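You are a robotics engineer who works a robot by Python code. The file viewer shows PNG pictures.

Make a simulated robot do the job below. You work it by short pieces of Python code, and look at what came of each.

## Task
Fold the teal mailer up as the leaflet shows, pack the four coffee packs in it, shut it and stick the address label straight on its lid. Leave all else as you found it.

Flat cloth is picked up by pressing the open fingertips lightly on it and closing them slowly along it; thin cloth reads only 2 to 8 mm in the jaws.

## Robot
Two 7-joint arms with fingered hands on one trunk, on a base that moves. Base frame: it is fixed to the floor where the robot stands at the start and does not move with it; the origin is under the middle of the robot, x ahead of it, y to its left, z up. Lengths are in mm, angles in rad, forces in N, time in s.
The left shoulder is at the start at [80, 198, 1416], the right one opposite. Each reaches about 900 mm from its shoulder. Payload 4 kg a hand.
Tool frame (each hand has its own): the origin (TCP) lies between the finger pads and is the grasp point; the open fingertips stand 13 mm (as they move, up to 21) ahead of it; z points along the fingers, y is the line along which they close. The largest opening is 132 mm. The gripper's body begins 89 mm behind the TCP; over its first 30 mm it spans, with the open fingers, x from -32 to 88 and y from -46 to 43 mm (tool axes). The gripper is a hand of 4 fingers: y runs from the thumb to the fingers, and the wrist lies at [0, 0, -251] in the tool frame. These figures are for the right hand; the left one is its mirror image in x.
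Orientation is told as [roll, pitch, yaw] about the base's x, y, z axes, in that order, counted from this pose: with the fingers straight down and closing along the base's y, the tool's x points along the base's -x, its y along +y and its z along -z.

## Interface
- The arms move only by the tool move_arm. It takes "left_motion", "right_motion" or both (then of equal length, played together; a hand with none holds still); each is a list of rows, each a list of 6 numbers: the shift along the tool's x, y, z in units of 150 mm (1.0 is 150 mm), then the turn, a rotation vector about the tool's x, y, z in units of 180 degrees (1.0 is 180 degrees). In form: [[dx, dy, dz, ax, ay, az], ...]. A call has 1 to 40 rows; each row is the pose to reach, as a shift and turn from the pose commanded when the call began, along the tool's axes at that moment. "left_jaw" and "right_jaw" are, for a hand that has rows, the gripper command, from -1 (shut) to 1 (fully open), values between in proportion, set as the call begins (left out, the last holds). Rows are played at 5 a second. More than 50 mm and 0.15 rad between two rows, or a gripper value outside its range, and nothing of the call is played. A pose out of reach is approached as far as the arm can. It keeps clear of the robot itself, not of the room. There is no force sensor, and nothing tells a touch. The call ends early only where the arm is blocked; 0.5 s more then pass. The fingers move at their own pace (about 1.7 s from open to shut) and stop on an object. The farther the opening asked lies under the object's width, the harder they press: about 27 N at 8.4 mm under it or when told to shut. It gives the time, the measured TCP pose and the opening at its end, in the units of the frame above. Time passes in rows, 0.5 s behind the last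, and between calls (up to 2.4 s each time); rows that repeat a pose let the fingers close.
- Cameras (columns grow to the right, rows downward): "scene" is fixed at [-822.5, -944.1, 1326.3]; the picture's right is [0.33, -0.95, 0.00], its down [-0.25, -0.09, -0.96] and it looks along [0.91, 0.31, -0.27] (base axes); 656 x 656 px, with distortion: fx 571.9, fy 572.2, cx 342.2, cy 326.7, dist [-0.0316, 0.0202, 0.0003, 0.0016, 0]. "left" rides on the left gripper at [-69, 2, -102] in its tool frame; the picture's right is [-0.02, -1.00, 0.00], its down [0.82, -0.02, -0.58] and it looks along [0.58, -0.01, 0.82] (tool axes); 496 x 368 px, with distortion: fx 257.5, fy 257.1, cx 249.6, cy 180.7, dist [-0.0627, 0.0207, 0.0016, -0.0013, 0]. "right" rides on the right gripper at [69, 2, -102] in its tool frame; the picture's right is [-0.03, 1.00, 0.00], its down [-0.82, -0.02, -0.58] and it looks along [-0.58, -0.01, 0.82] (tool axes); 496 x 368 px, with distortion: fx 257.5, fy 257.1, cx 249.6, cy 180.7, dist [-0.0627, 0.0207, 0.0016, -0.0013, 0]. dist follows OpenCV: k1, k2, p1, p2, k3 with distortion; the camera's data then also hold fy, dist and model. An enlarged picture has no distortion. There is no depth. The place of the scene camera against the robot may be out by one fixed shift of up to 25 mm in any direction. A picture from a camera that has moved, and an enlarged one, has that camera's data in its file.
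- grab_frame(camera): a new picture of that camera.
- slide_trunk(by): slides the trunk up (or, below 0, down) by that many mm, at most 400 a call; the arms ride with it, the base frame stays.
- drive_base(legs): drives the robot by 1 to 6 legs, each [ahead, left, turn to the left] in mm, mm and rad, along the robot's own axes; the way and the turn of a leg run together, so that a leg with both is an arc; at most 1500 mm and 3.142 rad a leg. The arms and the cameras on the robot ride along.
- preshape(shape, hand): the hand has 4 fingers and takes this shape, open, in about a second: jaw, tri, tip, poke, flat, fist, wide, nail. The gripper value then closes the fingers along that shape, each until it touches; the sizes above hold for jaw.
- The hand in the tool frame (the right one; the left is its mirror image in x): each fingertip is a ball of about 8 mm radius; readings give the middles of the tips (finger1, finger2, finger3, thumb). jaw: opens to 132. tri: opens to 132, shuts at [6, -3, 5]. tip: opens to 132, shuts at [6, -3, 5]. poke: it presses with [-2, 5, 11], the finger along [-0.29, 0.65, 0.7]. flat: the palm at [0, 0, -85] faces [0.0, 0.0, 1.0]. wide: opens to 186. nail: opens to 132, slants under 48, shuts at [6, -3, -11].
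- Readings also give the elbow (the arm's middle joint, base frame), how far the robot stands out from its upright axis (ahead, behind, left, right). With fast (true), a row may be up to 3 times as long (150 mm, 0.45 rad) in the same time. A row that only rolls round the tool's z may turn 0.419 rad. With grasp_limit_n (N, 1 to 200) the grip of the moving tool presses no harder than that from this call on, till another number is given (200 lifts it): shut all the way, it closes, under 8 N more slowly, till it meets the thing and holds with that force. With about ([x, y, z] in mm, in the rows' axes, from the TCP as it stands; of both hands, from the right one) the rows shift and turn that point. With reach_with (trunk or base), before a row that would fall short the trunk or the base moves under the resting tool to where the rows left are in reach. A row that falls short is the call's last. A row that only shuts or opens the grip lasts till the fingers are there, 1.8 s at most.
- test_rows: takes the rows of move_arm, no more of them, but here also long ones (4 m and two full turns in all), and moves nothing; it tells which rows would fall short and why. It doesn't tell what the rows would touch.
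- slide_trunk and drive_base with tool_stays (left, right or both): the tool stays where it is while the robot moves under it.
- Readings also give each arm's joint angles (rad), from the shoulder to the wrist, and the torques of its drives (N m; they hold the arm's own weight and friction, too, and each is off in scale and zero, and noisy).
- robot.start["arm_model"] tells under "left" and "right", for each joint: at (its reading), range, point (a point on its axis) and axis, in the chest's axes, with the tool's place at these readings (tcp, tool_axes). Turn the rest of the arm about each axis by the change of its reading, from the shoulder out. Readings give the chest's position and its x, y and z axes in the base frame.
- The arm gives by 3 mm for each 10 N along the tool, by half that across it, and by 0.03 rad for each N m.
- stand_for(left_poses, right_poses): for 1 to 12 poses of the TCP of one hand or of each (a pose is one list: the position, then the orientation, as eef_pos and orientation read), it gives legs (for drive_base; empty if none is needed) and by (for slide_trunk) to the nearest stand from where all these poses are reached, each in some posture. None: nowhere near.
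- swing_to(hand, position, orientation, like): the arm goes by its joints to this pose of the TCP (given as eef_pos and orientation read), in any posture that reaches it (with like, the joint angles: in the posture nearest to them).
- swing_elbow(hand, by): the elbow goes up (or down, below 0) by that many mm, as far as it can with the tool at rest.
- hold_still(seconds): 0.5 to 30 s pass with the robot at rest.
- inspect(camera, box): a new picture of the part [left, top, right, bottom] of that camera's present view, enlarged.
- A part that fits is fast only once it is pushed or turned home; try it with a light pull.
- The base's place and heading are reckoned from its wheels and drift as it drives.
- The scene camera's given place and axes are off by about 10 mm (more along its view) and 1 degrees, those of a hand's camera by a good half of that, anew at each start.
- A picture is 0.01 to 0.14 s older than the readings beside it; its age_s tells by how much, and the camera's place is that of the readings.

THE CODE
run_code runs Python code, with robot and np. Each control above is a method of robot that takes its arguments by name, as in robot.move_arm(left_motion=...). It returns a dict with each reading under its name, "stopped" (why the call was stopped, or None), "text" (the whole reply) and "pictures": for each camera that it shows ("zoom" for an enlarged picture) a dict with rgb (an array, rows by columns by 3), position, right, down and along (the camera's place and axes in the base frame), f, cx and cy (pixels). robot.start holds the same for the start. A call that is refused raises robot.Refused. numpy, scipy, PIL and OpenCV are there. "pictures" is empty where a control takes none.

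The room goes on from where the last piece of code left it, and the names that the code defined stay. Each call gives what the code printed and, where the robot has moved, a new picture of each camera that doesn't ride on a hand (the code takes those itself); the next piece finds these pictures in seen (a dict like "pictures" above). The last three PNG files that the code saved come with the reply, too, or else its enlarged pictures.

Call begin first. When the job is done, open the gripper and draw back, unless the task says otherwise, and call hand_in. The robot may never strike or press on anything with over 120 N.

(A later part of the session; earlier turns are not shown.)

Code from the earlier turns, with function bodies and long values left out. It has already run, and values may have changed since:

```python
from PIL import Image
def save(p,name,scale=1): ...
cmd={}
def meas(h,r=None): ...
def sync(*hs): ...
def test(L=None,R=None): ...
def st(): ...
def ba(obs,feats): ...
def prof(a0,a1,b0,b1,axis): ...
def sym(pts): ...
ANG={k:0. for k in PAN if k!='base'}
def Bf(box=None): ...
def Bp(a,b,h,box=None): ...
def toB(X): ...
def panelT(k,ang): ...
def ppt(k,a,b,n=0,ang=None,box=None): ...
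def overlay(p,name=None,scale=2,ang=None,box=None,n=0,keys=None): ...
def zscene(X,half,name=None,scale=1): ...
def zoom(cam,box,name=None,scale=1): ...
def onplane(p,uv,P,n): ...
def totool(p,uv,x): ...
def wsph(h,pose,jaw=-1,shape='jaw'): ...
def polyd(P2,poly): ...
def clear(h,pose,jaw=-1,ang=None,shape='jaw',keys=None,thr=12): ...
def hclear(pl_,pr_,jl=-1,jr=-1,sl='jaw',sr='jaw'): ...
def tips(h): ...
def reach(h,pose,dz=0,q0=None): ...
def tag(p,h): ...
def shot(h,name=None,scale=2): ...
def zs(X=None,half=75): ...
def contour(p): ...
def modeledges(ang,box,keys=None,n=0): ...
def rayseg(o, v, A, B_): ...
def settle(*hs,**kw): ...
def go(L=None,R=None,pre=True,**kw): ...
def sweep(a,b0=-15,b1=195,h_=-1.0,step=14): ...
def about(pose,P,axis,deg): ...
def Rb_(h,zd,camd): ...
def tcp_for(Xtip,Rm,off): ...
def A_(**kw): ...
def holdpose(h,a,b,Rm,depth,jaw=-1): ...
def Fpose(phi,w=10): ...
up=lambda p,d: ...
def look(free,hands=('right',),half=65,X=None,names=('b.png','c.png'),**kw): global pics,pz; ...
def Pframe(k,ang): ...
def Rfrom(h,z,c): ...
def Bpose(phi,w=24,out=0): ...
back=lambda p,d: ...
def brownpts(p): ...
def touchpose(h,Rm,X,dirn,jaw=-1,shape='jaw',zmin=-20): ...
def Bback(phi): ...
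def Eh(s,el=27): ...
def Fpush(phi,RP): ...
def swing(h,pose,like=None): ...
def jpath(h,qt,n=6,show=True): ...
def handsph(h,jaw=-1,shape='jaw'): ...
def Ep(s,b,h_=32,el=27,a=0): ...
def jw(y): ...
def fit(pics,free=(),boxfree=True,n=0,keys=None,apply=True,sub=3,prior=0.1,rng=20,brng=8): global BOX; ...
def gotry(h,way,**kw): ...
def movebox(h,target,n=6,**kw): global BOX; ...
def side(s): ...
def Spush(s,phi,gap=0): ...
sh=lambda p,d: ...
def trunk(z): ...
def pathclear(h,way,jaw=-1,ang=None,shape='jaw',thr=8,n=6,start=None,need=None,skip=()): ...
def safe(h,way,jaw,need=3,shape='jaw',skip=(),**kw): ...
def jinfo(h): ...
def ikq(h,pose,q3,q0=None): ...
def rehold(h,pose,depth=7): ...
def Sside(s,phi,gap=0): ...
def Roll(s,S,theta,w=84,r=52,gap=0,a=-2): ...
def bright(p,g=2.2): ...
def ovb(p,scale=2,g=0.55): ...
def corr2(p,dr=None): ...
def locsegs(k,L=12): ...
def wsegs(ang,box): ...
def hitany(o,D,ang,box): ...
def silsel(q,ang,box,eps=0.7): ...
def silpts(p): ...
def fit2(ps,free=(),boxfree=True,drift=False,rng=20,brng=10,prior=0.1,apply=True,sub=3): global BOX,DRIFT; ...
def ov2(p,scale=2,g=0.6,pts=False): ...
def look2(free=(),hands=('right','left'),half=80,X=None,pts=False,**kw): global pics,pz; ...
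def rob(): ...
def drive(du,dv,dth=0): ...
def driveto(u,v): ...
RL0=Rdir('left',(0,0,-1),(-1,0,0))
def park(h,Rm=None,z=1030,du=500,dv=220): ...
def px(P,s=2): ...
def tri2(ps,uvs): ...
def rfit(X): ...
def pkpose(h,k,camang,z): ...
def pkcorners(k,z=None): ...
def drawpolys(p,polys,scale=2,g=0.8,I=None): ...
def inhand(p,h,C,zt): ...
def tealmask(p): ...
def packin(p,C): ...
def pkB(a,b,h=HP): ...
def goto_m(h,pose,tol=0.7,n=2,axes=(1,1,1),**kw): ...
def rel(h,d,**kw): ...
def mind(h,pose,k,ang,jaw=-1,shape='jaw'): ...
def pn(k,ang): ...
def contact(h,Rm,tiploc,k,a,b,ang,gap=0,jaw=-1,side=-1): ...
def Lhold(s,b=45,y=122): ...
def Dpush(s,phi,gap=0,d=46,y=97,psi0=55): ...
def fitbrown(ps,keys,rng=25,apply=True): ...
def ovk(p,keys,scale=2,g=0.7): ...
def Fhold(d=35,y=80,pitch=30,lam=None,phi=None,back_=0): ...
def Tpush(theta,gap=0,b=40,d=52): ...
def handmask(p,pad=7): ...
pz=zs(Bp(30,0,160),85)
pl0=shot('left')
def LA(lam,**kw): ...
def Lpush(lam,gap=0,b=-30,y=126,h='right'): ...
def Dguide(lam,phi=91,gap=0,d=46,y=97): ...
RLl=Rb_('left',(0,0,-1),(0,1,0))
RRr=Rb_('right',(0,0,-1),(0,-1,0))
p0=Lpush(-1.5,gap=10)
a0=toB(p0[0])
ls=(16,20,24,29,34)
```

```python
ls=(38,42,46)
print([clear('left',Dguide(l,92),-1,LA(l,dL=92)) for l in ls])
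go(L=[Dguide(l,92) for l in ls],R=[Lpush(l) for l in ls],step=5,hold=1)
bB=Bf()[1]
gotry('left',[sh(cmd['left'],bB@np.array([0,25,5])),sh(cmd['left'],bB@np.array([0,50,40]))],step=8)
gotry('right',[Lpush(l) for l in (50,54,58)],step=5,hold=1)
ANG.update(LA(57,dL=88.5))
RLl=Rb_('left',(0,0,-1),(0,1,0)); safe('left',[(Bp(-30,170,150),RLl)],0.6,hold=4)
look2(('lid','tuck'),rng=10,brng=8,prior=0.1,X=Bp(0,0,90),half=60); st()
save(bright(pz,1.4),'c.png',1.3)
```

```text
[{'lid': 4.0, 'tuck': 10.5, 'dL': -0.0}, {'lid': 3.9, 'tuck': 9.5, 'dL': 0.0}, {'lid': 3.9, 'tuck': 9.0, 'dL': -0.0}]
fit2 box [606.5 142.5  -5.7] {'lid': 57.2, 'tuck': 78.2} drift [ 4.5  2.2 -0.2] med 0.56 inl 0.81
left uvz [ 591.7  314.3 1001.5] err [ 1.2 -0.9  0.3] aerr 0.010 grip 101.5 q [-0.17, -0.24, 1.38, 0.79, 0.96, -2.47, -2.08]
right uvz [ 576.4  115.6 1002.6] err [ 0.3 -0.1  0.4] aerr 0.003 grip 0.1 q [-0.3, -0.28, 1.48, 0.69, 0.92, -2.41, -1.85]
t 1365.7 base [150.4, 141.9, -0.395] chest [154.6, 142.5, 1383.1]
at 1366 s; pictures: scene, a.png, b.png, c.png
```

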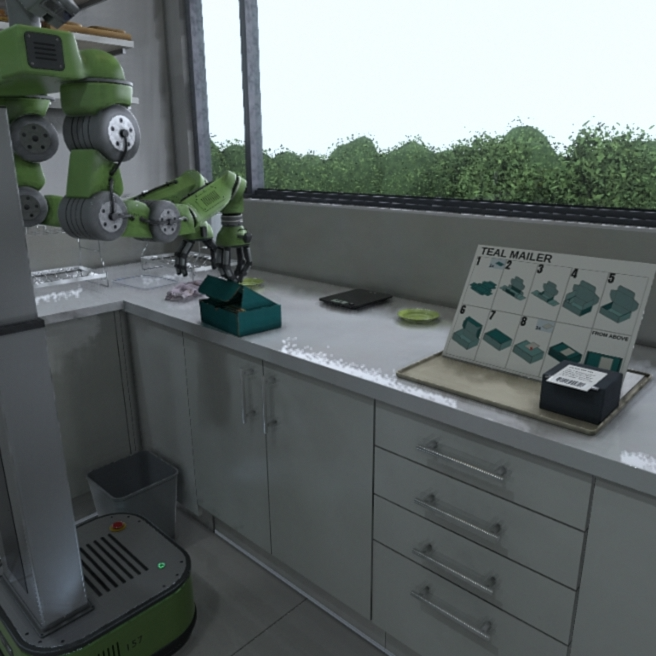

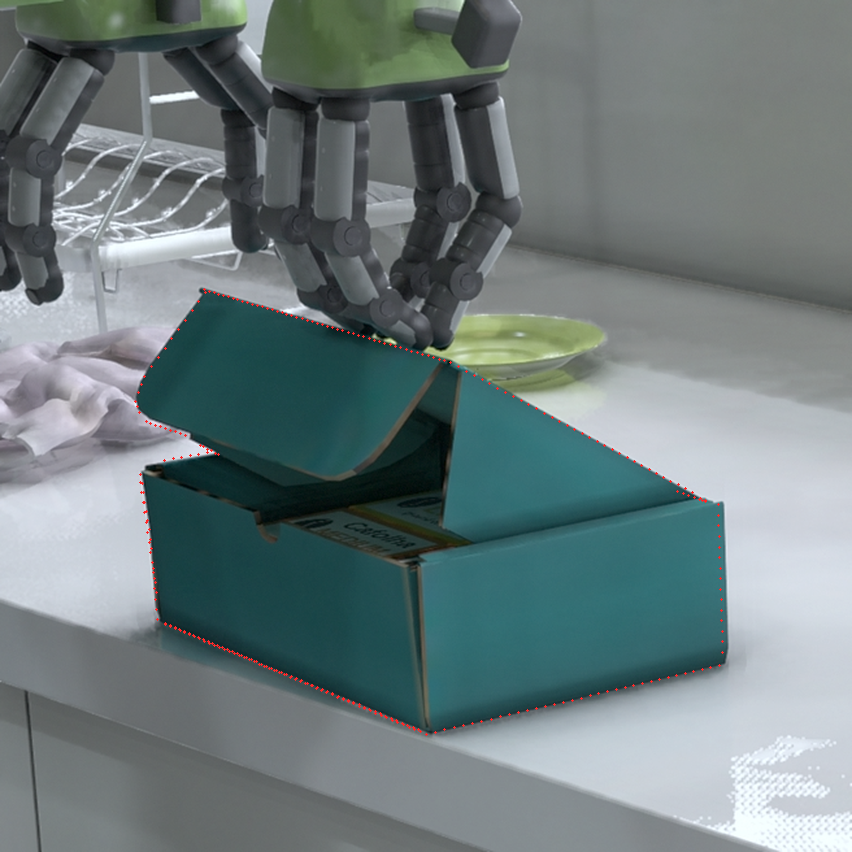

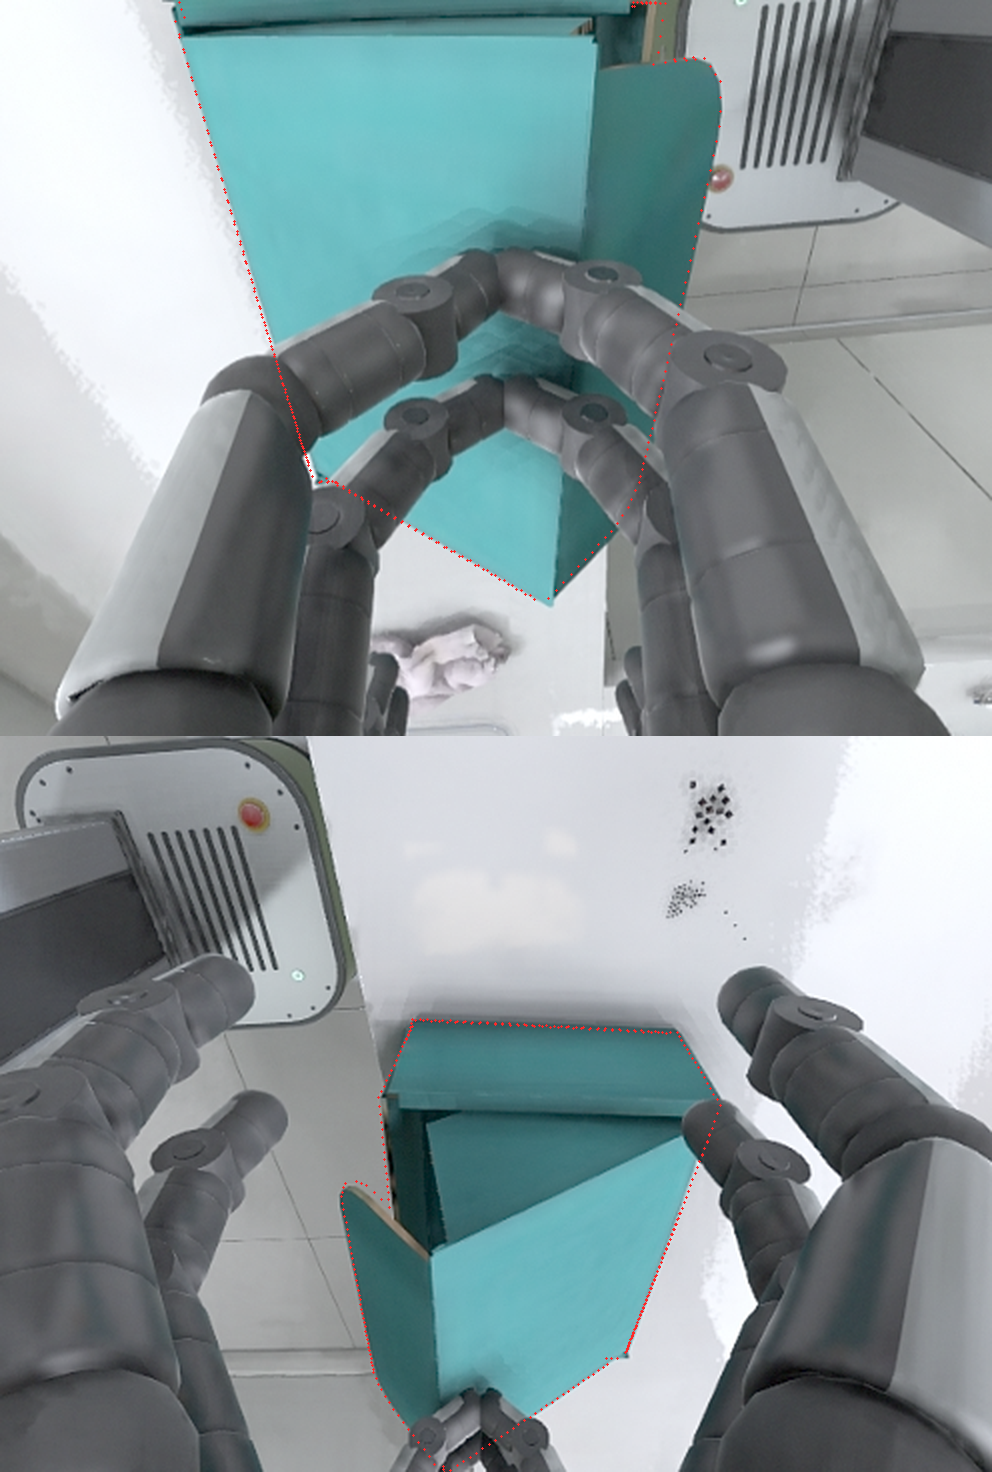

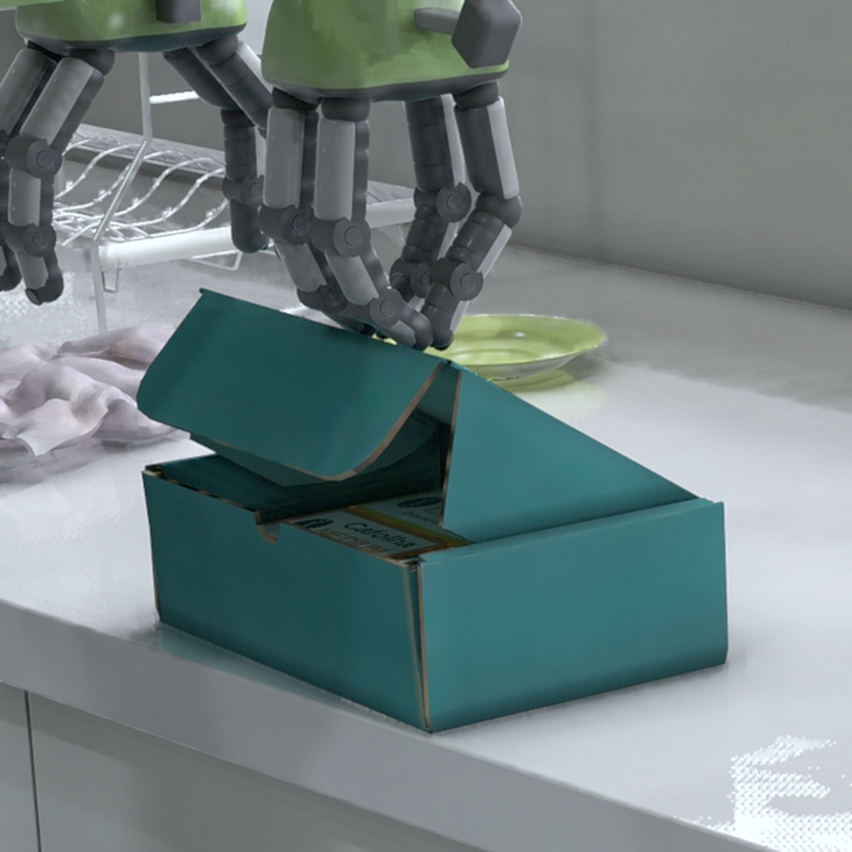

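```python
gotry('right',[Lpush(61)],step=4,hold=38); gotry('right',[cmd['right']],hold=39); gotry('right',[cmd['right']],hold=20)
gotry('right',[Lpush(l) for l in (55,49,43,37,31)]+[Lpush(28,gap=8)],step=6,hold=3)
RRr=Rb_('right',(0,0,-1),(0,-1,0))
gotry('right',[(Bp(45,-100,215),RRr),(Bp(20,-180,190),RRr)],step=20,rj=0.3,hold=3)
ANG.update(LA(38)); look2(('lid','tuck','F'),rng=15,brng=6,prior=0.1,X=Bp(0,0,100),half=65); st()
print('lam',ANG['lid']+ANG['B']-90)
```

```text
fit2 box [605.6 143.   -5.3] {'lid': 48.3, 'tuck': 79.7, 'F': 90.4} drift [ 4.5  2.2 -0.2] med 0.51 inl 0.72
left uvz [ 591.9  314.1 1001.4] err [ 1.3 -1.2  0.2] aerr 0.010 grip 101.5 q [-0.17, -0.24, 1.38, 0.79, 0.96, -2.47, -2.08]
right uvz [ 607.   -39.5 1040.6] err [-1.4 -0.9 -0.6] aerr 0.003 grip 83.0 q [0.07, -0.17, 1.5, 0.62, 1.02, -2.54, -2.09]
t 1393.2 base [150.4, 141.9, -0.395] chest [154.6, 142.1, 1383.1]
lam 48.80671631038322
at 1393 s; pictures: scene, a.png, b.png
```

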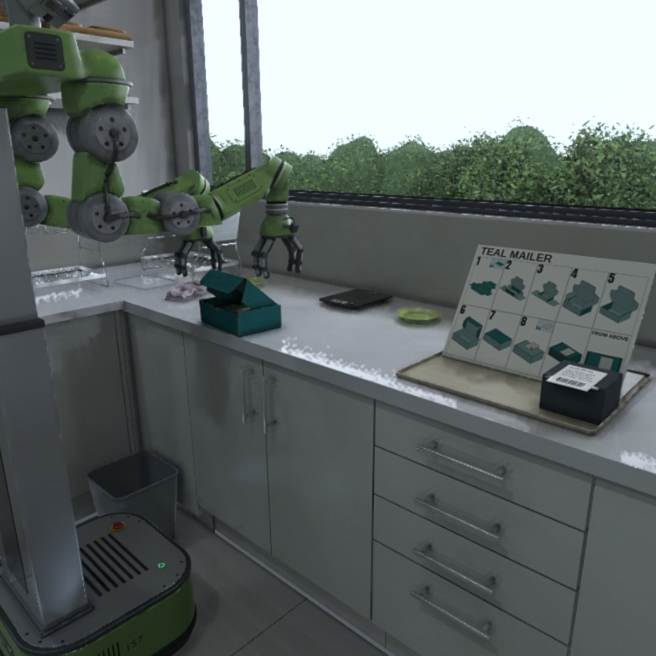

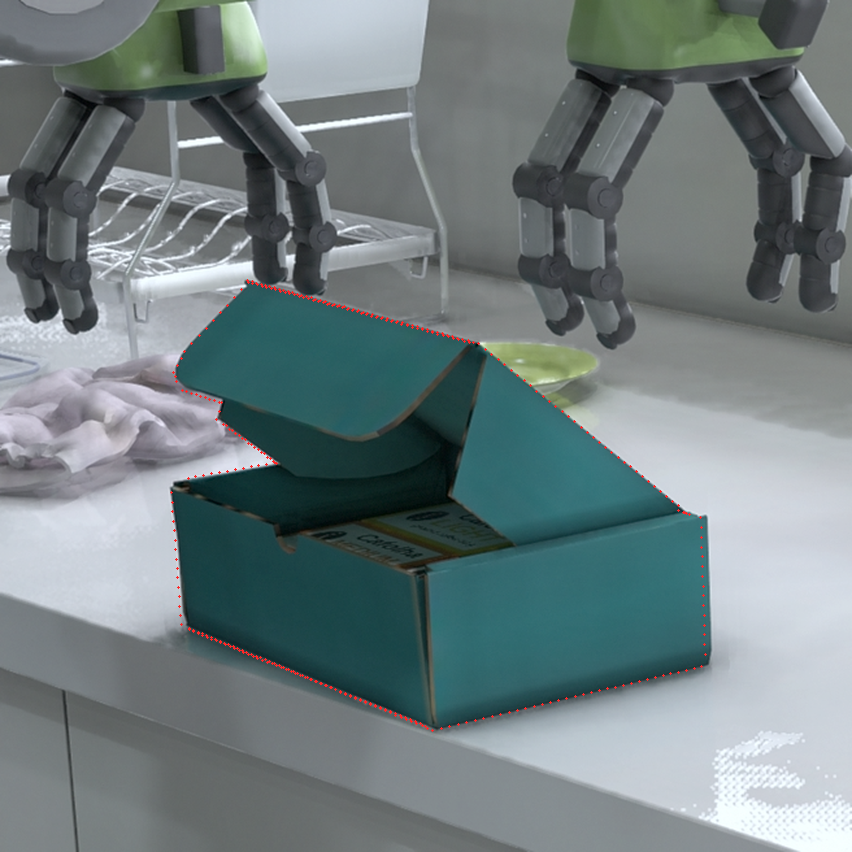

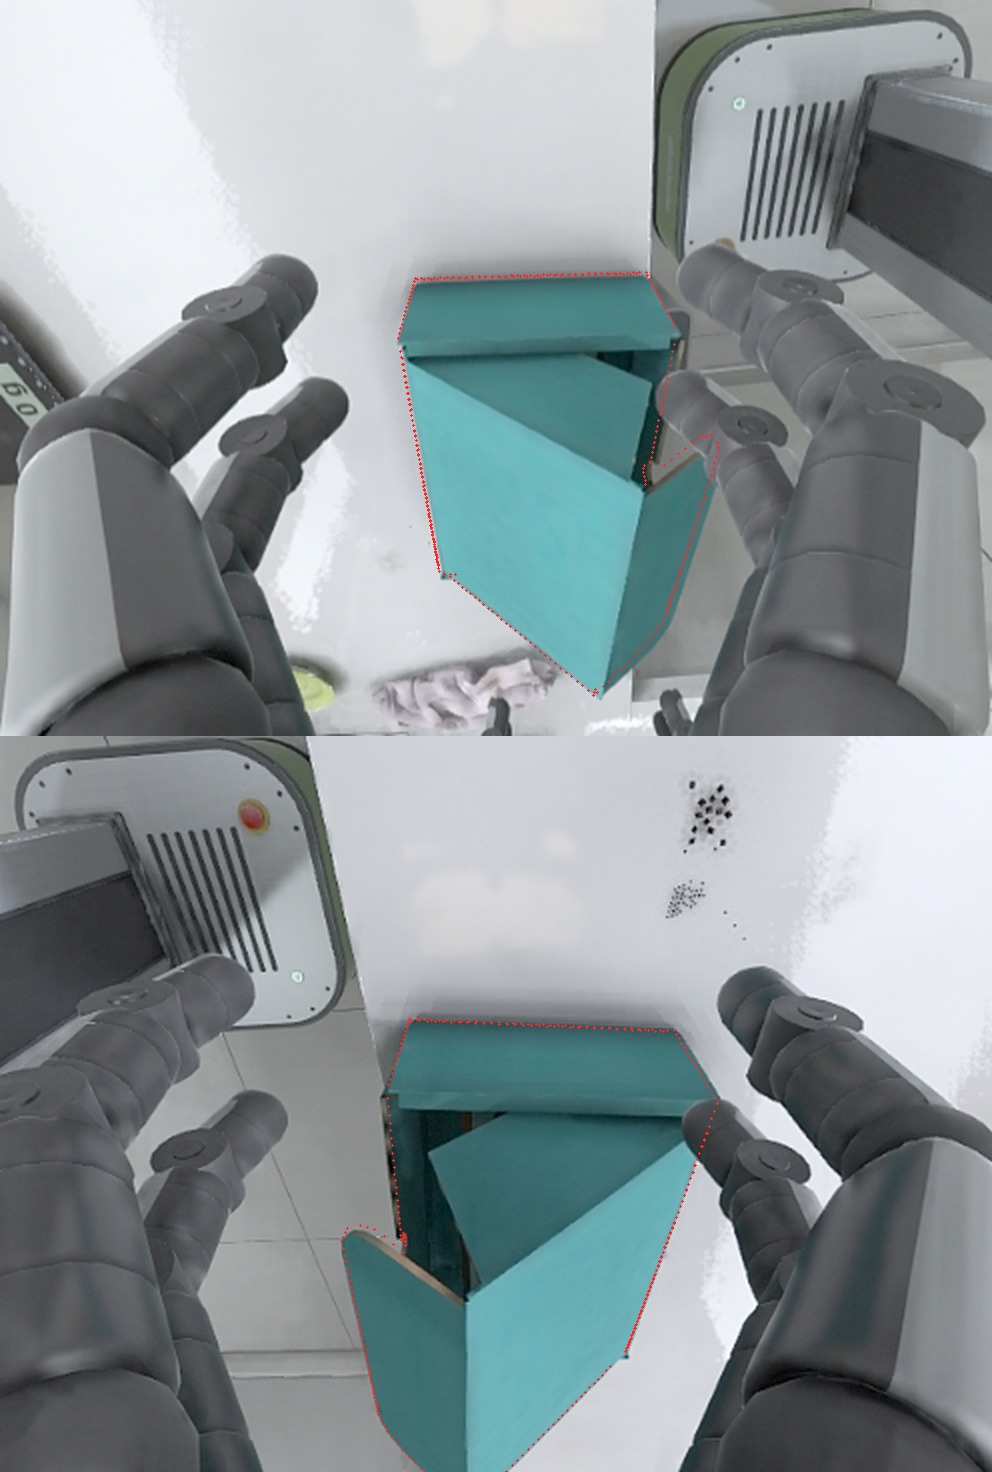

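```python
ANG['F']=85.5; fit2([pz]+pics,free=('lid','tuck','B'),rng=4,brng=3,prior=0.2); lam0=ANG['lid']+ANG['B']-90; th0=ANG['tuck']; print(lam0,th0)
wV=85; jV=wV/66-1
def Vpose(lam,theta,tau,gap=0,d=36,b=10,w=wV):
    ang=LA(lam,tuck=theta); t=np.radians(tau); Rm=Rb_('left',(np.sin(t),0,-np.cos(t)),(0,1,0))
    return (ppt('tuck',278.5+d,b,-8.5-gap,ang)-Rm@np.array([0,w/2+8,5]),Rm)
for l,t_,ta in ((lam0,th0,0),(50,92,0),(52,107,2),(60,107,6),(64,107,8),(68,107,11),(68,107,13)):
    p=Vpose(l,t_,ta); ang=LA(l,tuck=t_); print(round(l),round(t_),ta,np.round(toB(p[0]),0),clear('left',p,jV,ang),'tuck tip',np.round(toB(ppt('tuck',341,0,0,ang))[[0,2]],1))
print('front rim',np.round(toB(ppt('F',-139.5,50,0)),1))
jS=104/66-1
def Stop(gap=0,b=12,h_=30,el=35): 
    Rm=Eh(-1,el); return (Bp(71.5+1.5+gap+8+60,b,h_)-Rm[:,2]*5,Rm)
print(clear('right',Stop(),jS,thr=15),mind('right',Stop(),'B',ANG,jS), [hclear(Vpose(l,t_,ta),Stop(),jV,jS) for l,t_,ta in ((lam0,th0,0),(52,107,2),(68,107,12))])
print(test(R=[(Bp(90,-190,150),Stop()[1]),Stop(15,-100,100),Stop(15),Stop()])[:300])
```

```text
fit2 box [608.4 142.8  -5.3] {'lid': 44.5, 'tuck': 80.9, 'B': 93.9} drift [ 4.5  2.2 -0.2] med 0.45 inl 0.79
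48.37956870608858 80.92771251042758
48 81 0 [-19.  10. 149.] {'tuck': -1.5} tuck tip [-85.1 120.7]
50 92 0 [-18.  10. 139.] {'tuck': -1.6} tuck tip [-77.7 108.1]
52 107 2 [-13.  10. 130.] {'lid': 11.2, 'tuck': -1.7} tuck tip [-64.7  95.3]
60 107 6 [-20.  10. 115.] {'lid': 8.9, 'tuck': -1.7} tuck tip [-67.2  76.7]
64 107 8 [-22.  10. 107.] {'lid': 7.8, 'tuck': -1.7} tuck tip [-67.4  67.3]
68 107 11 [-25.  10. 100.] {'F': 8.5, 'lid': 7.2, 'tuck': -1.7} tuck tip [-67.  58.]
68 107 13 [-25.  10. 101.] {'F': 8.5, 'lid': 8.4, 'tuck': -1.7} tuck tip [-67.  58.]
front rim [-76.8  50.   67.8]
{'base': 8.7, 'B': 0.7, 'lid': 6.2, 'counter': 8.8} (np.float64(0.7117136003015592), array([ 96.7, -13.7, -12.2])) [72.3, 54.8, 52.1]
right hand would fall short: row 2, 3, 4 (row 2: the arm is stretched; short by 20.0 mm and 0.0 rad; the last pose is in reach with the trunk moved by -150.0 mm; with reach_with the robot looks for a place from which the rows are in reach)
right fingertips at the last pose, as now bent (base frame):
at 1393 s; pictures: scene
```

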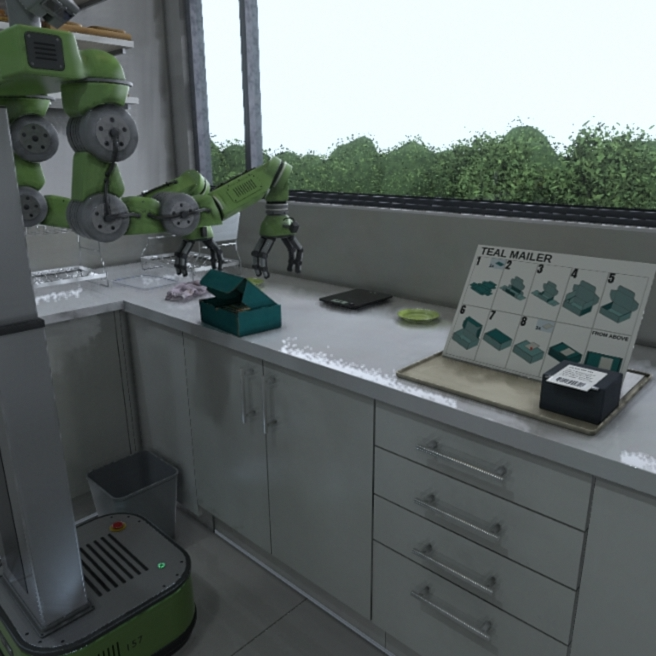

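```python
gotry('right',[(Bp(40,-200,150),Eh(-1,60))],step=20,rj=jS)
trunk(1290); sync(); st()
def Stop(gap=0,b=12,h_=33,el=42): 
    Rm=Eh(-1,el); return (Bp(71.5+1.5+gap+8+60,b,h_)-Rm[:,2]*5,Rm)
way=[(Bp(120,-180,130),Stop()[1]),Stop(12,-90,100),Stop(12)]
print(test(R=way+[Stop()])[:200])
safe('right',way,jS); settle('right')
p=Vpose(lam0,th0,0,gap=10)
safe('left',[(Bp(-22,150,178),p[1]),(Bp(-24,10,178),p[1]),p],jV); settle('left'); st()
look2(('lid','tuck'),rng=6,brng=4,prior=0.15,X=Bp(20,0,100),half=70)
```

```text
trunk 1352.3 ['right hand out of reach, approached as far as the arm can: row 1']
left uvz [ 590.3  313.9 1002.5] err [0. 0. 0.] aerr 0.000 grip 101.5 q [-0.17, -0.24, 1.48, 0.74, 1.04, -2.57, -2.0]
right uvz [ 628.5  -59.5 1002.5] err [0. 0. 0.] aerr 0.000 grip 102.3 q [0.37, 0.04, 1.54, 0.11, 1.34, -2.28, 0.64]
t 1402.5 base [150.4, 141.9, -0.395] chest [155.2, 141.1, 1352.3]
right hand would fall short: row 3 (row 3: the arm is stretched; short by 10.0 mm and 0.0 rad; another posture of the arm reaches the last pose; with reach_with the robot looks for a place from which 
Traceback (most recent call last):
  File "code177", line 7, in <module>
    safe('right',way,jS); settle('right')
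    ~~~~^^^^^^^^^^^^^^^^
  File "code93", line 16, in safe
    return gotry(h,way,**kw)
  File "code77", line 5, in gotry
    return go(**{('L' if h=='left' else 'R'):way},**kw)
  File "code29", line 9, in go
    if 'every row is in reach' not in t: raise RuntimeError('PRETEST '+' | '.join(l for l in t.split('\n') if 'fingertips' not in l))
                                         ^^^^^^^^^^^^^^^^^^^^^^^^^^^^^^^^^^^^^^^^^^^^^^^^^^^^^^^^^^^^^^^^^^^^^^^^^^^^^^^^^^^^^^^^^^^^
RuntimeError: PRETEST right hand would fall short: row 3 (row 3: the arm is stretched; short by 10.0 mm and 0.0 rad; the last pose is in reach with the trunk moved by -150.0 mm; with reach_with the robot looks for a place from which the rows are in reach)
at 1403 s; pictures: scene
```

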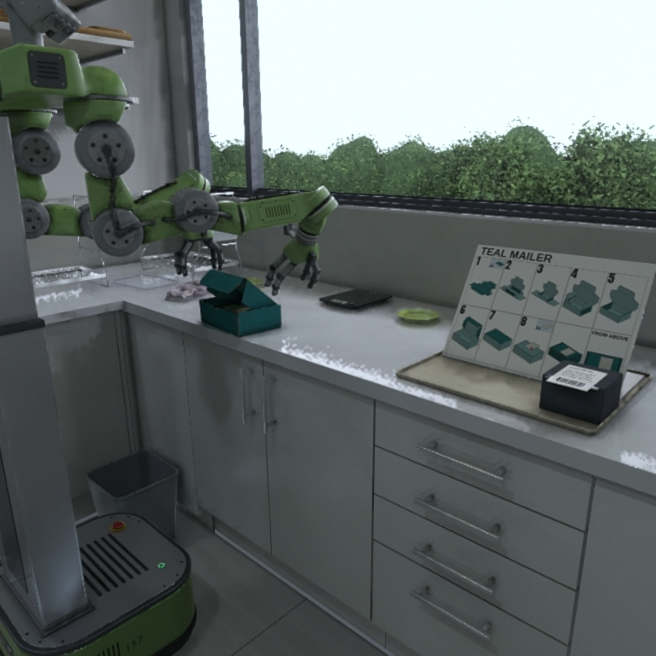

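```python
drive(45,0)
gotry('left',[(Bp(-25,165,150),Rb_('left',(0,0,-1),(0,1,0)))],step=20,hold=2)
look2((),drift=True,rng=6,brng=6,prior=0.15,X=Bp(20,0,100),half=70)
way=[(Bp(130,-180,130),Stop()[1]),Stop(12,-90,100),Stop(12)]
print(test(R=way+[Stop()])[:200])
safe('right',way,jS); settle('right')
p=Vpose(lam0,th0,0,gap=10)
safe('left',[(Bp(-22,150,178),p[1]),(Bp(-24,10,178),p[1]),p],jV); settle('left'); st()
look2(('lid','tuck'),rng=6,brng=4,prior=0.15,X=Bp(20,0,100),half=70)
```

```text
robot [129.5 192.4] -0.403 []
fit2 box [608.8 142.6  -5.1] {} drift [5.8 3.8 0.3] med 0.52 inl 0.75
every row is in reach
right fingertips at the last pose, as now bent (base frame): [[802.0, -172.0, 900.0], [792.0, -194.0, 873.0], [686.0, -138.0, 872.0], [696.0, -117.0, 899.0]]
Traceback (most recent call last):
  File "code178", line 8, in <module>
    safe('left',[(Bp(-22,150,178),p[1]),(Bp(-24,10,178),p[1]),p],jV); settle('left'); st()
    ~~~~^^^^^^^^^^^^^^^^^^^^^^^^^^^^^^^^^^^^^^^^^^^^^^^^^^^^^^^^^^^^
  File "code93", line 16, in safe
    return gotry(h,way,**kw)
  File "code77", line 5, in gotry
    return go(**{('L' if h=='left' else 'R'):way},**kw)
  File "code29", line 9, in go
    if 'every row is in reach' not in t: raise RuntimeError('PRETEST '+' | '.join(l for l in t.split('\n') if 'fingertips' not in l))
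                                         ^^^^^^^^^^^^^^^^^^^^^^^^^^^^^^^^^^^^^^^^^^^^^^^^^^^^^^^^^^^^^^^^^^^^^^^^^^^^^^^^^^^^^^^^^^^^
RuntimeError: PRETEST left hand would fall short: row 1 (row 1: joint 3, 6 at its end (1 is at the shoulder); short by 10.0 mm and 0.0 rad; another posture of the arm reaches the last pose; with reach_with the robot looks for a place from which the rows are in reach)
at 1410 s; pictures: scene, a.png, b.png
```

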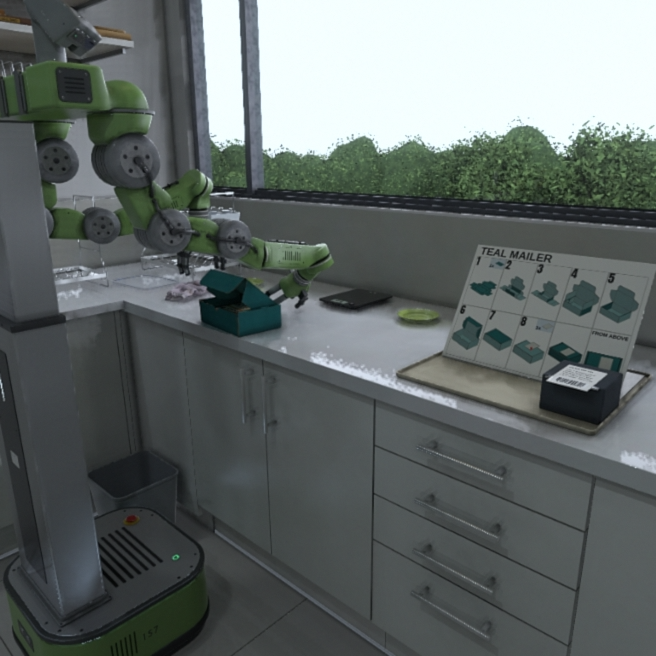

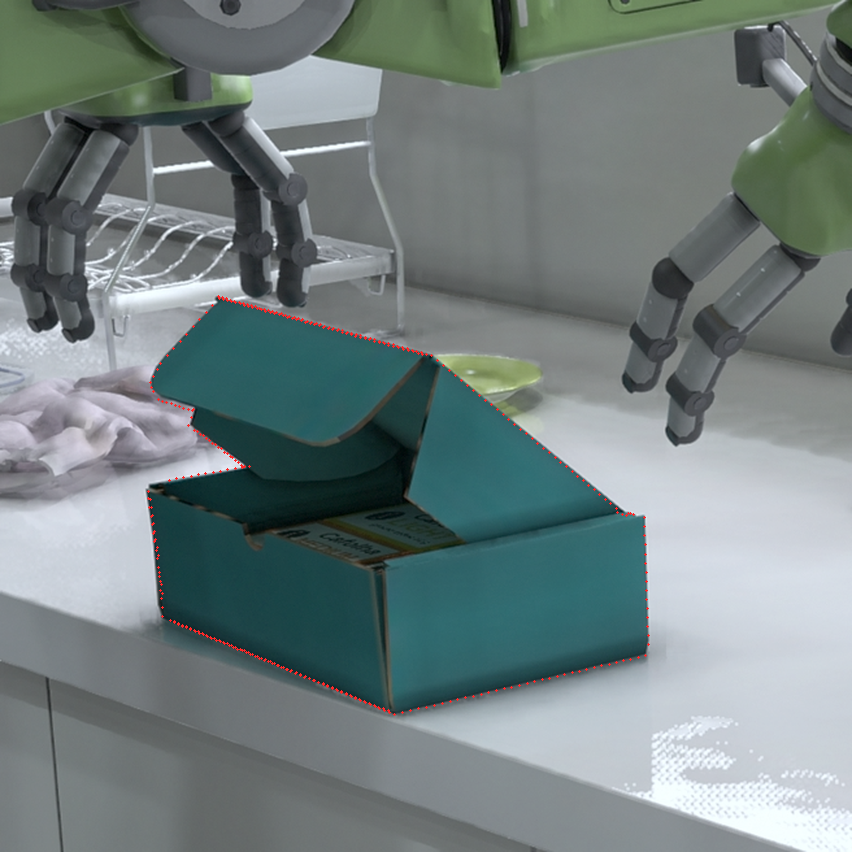

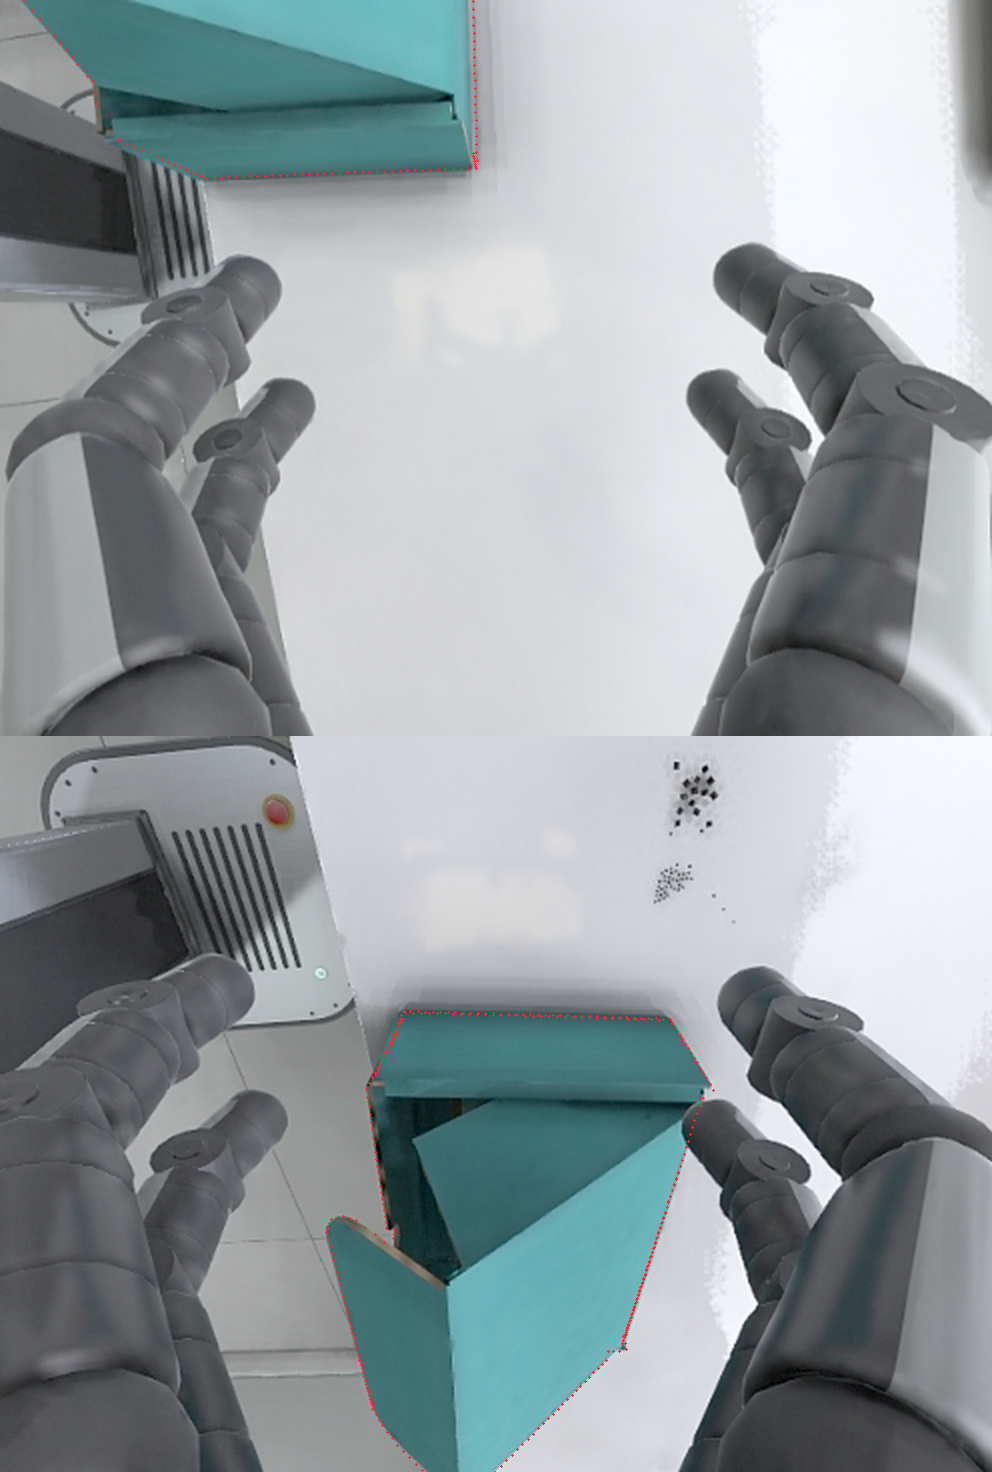

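```python
p=Vpose(lam0,th0,0,gap=9); a0=toB(p[0]); print(a0)
gotry('left',cmd['left'],lj=jV,hold=2)
safe('left',[(Bp(a0[0],120,a0[2]),p[1]),p],jV,step=15); settle('left'); st()
look2(('lid','tuck'),rng=6,brng=4,prior=0.15,X=Bp(20,0,100),half=70)
print(mind('right',meas('right'),'B',ANG,jS),np.round(toB(np.array(tips('right'))),1))
```

```text
[-25.1  10.  156.1]
  seg 1 {'tuck': 7.5}
left uvz [ 586.3  155.  1007.1] err [ 1.6  0.2 -0.2] aerr 0.008 grip 83.8 q [-0.55, -0.16, 1.58, 0.55, 1.07, -2.6, -1.61]
right uvz [763.2 136.4 886.1] err [ 1.3 -0.9 -1.4] aerr 0.007 grip 102.3 q [0.08, 0.43, 0.71, 0.28, 1.38, -1.75, 0.43]
t 1415.0 base [193.1, 128.1, -0.403] chest [196.0, 122.9, 1328.2]
fit2 box [608.1 141.8  -4.7] {'lid': 44.6, 'tuck': 79.9} drift [5.8 3.8 0.3] med 0.44 inl 0.83
(np.float64(14.766734702215064), array([100.3, -14.3, -26.3])) [[214.1  21.9  44.9]
 [215.2  -2.2  19.2]
 [ 93.9   0.2  17.2]
 [ 95.2  23.   44.8]]
at 1415 s; pictures: scene, a.png, b.png
```

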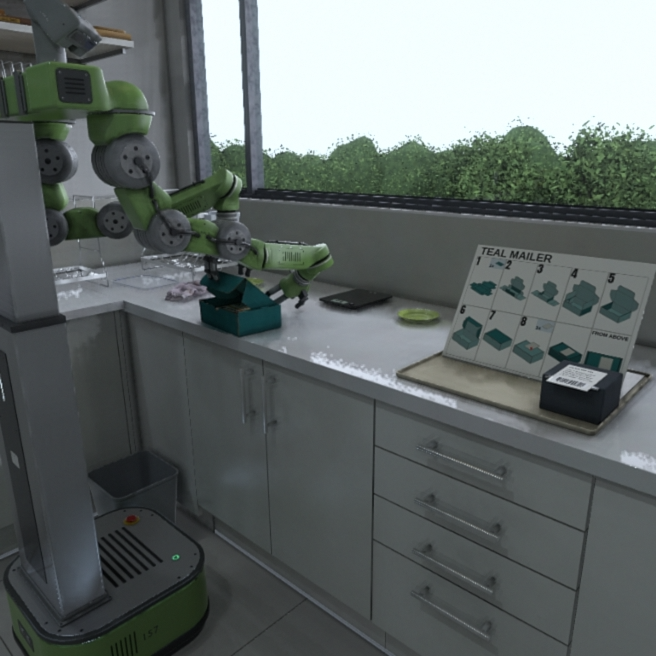

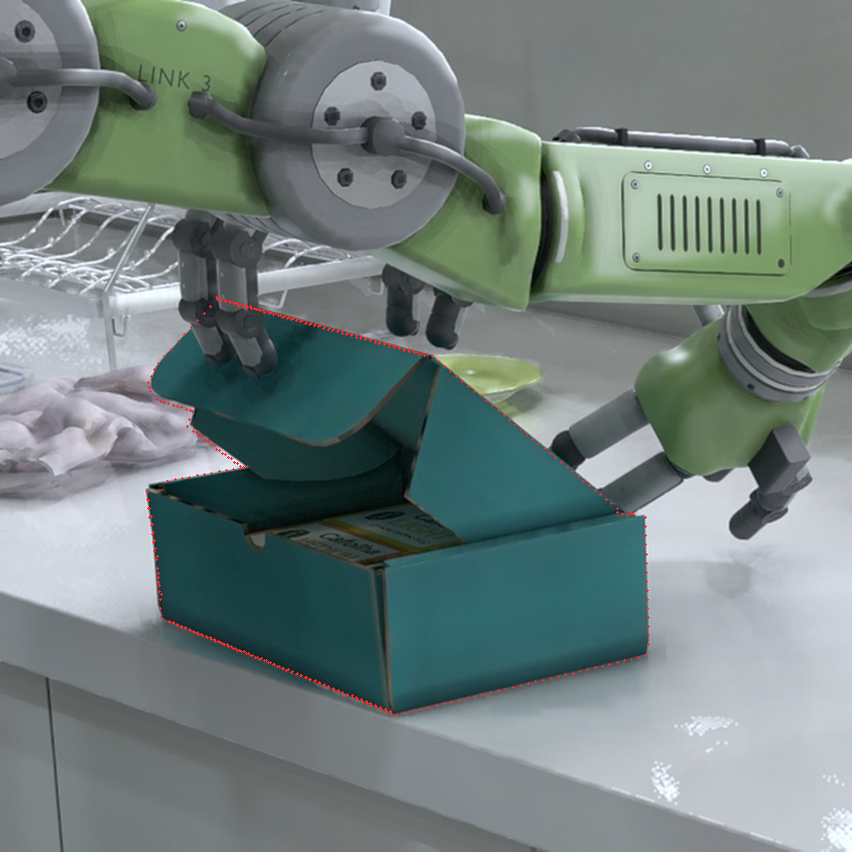

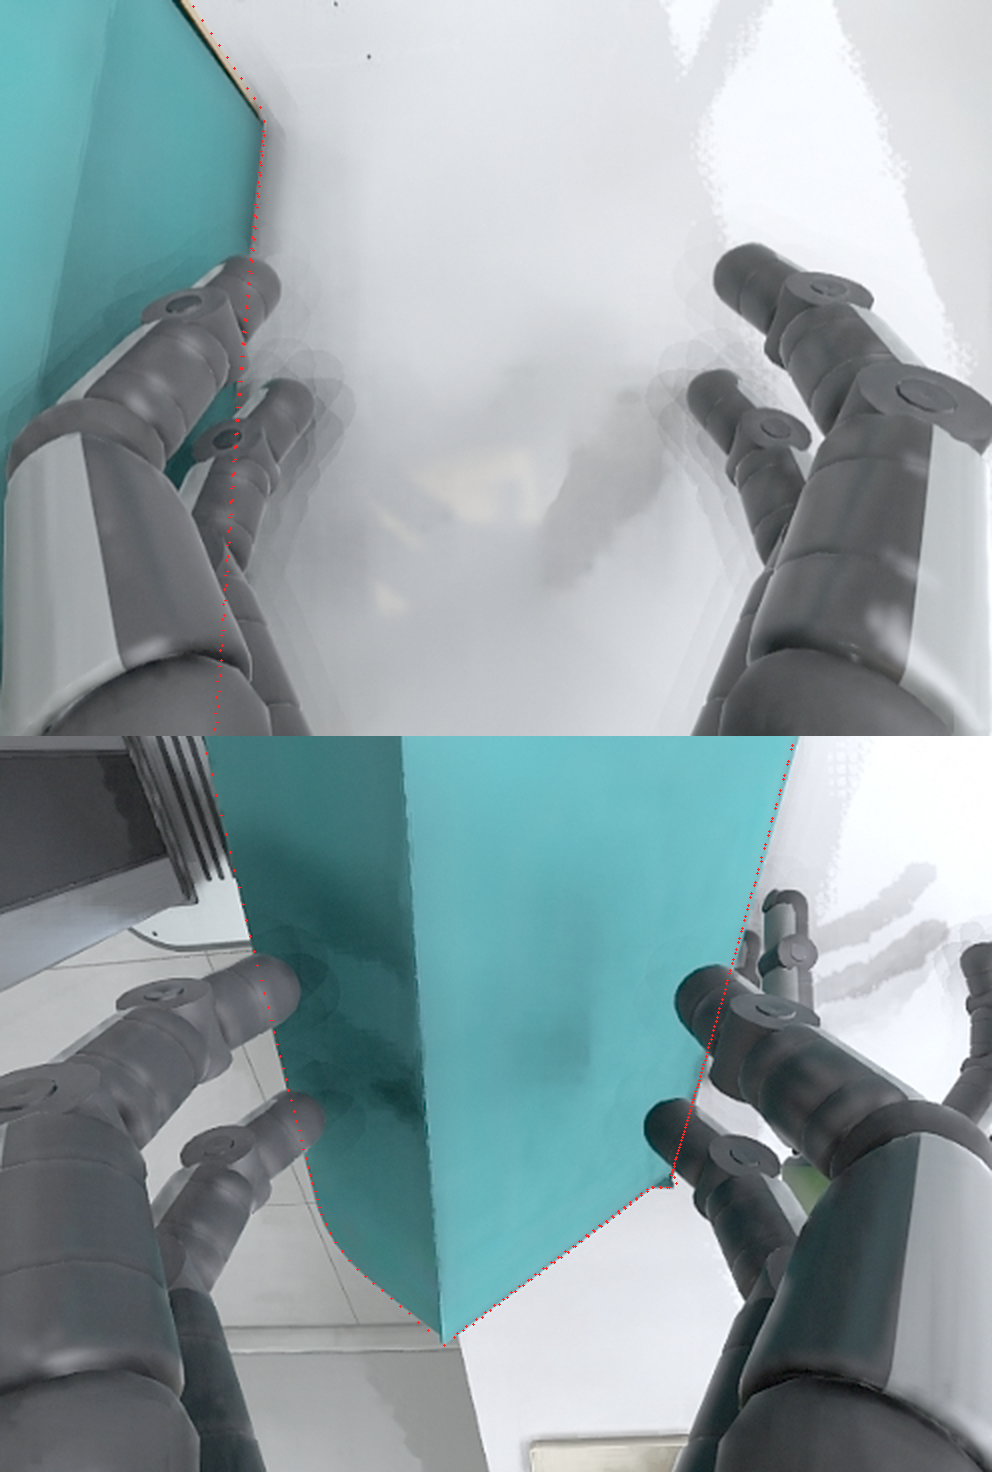

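```python
lam0=ANG['lid']+ANG['B']-90; th0=ANG['tuck']
rel('right',(-14,0,0),step=3,hold=1)
gotry('left',[Vpose(lam0,th0,0,gap=2),Vpose(lam0+0.3,87,0),Vpose(lam0+0.8,94,0),Vpose(lam0+1.5,101,1),Vpose(lam0+2.5,107,2)],step=4,hold=1)
ANG.update(LA(51,tuck=105)); look2(('lid','tuck'),rng=12,brng=4,prior=0.15,X=Bp(0,0,100),half=55); st()
print('lam',ANG['lid']+ANG['B']-90,'tip',np.round(toB(ppt('tuck',341,0,0))[[0,2]],1),'radius',np.linalg.norm(ppt('tuck',341,0,0)-ppt('lid',140,0,0)),'rim',np.linalg.norm(ppt('F',-139.5,0,1.5)-ppt('lid',140,0,0)))
```

```text
right at [141.7   7.6  34.6] cmd [139.7   7.9  36.3] 102.6
fit2 box [606.5 142.4  -5.4] {'lid': 49.0, 'tuck': 111.7} drift [5.8 3.8 0.3] med 0.40 inl 0.77
left uvz [596.7 153.8 983.5] err [-0.3  1.1  0.3] aerr 0.012 grip 85.4 q [-0.55, -0.15, 1.46, 0.65, 0.97, -2.5, -1.7]
right uvz [749.6 137.8 885.9] err [ 1.7 -0.5 -1.6] aerr 0.006 grip 103.3 q [0.08, 0.34, 0.79, 0.31, 1.39, -1.77, 0.46]
t 1418.9 base [193.1, 128.1, -0.403] chest [195.4, 123.3, 1328.2]
lam 52.86705389097949 tip [-60.2  91.7] radius 129.13784197412005 rim 142.1866511879659
at 1419 s; pictures: scene, a.png, b.png
```

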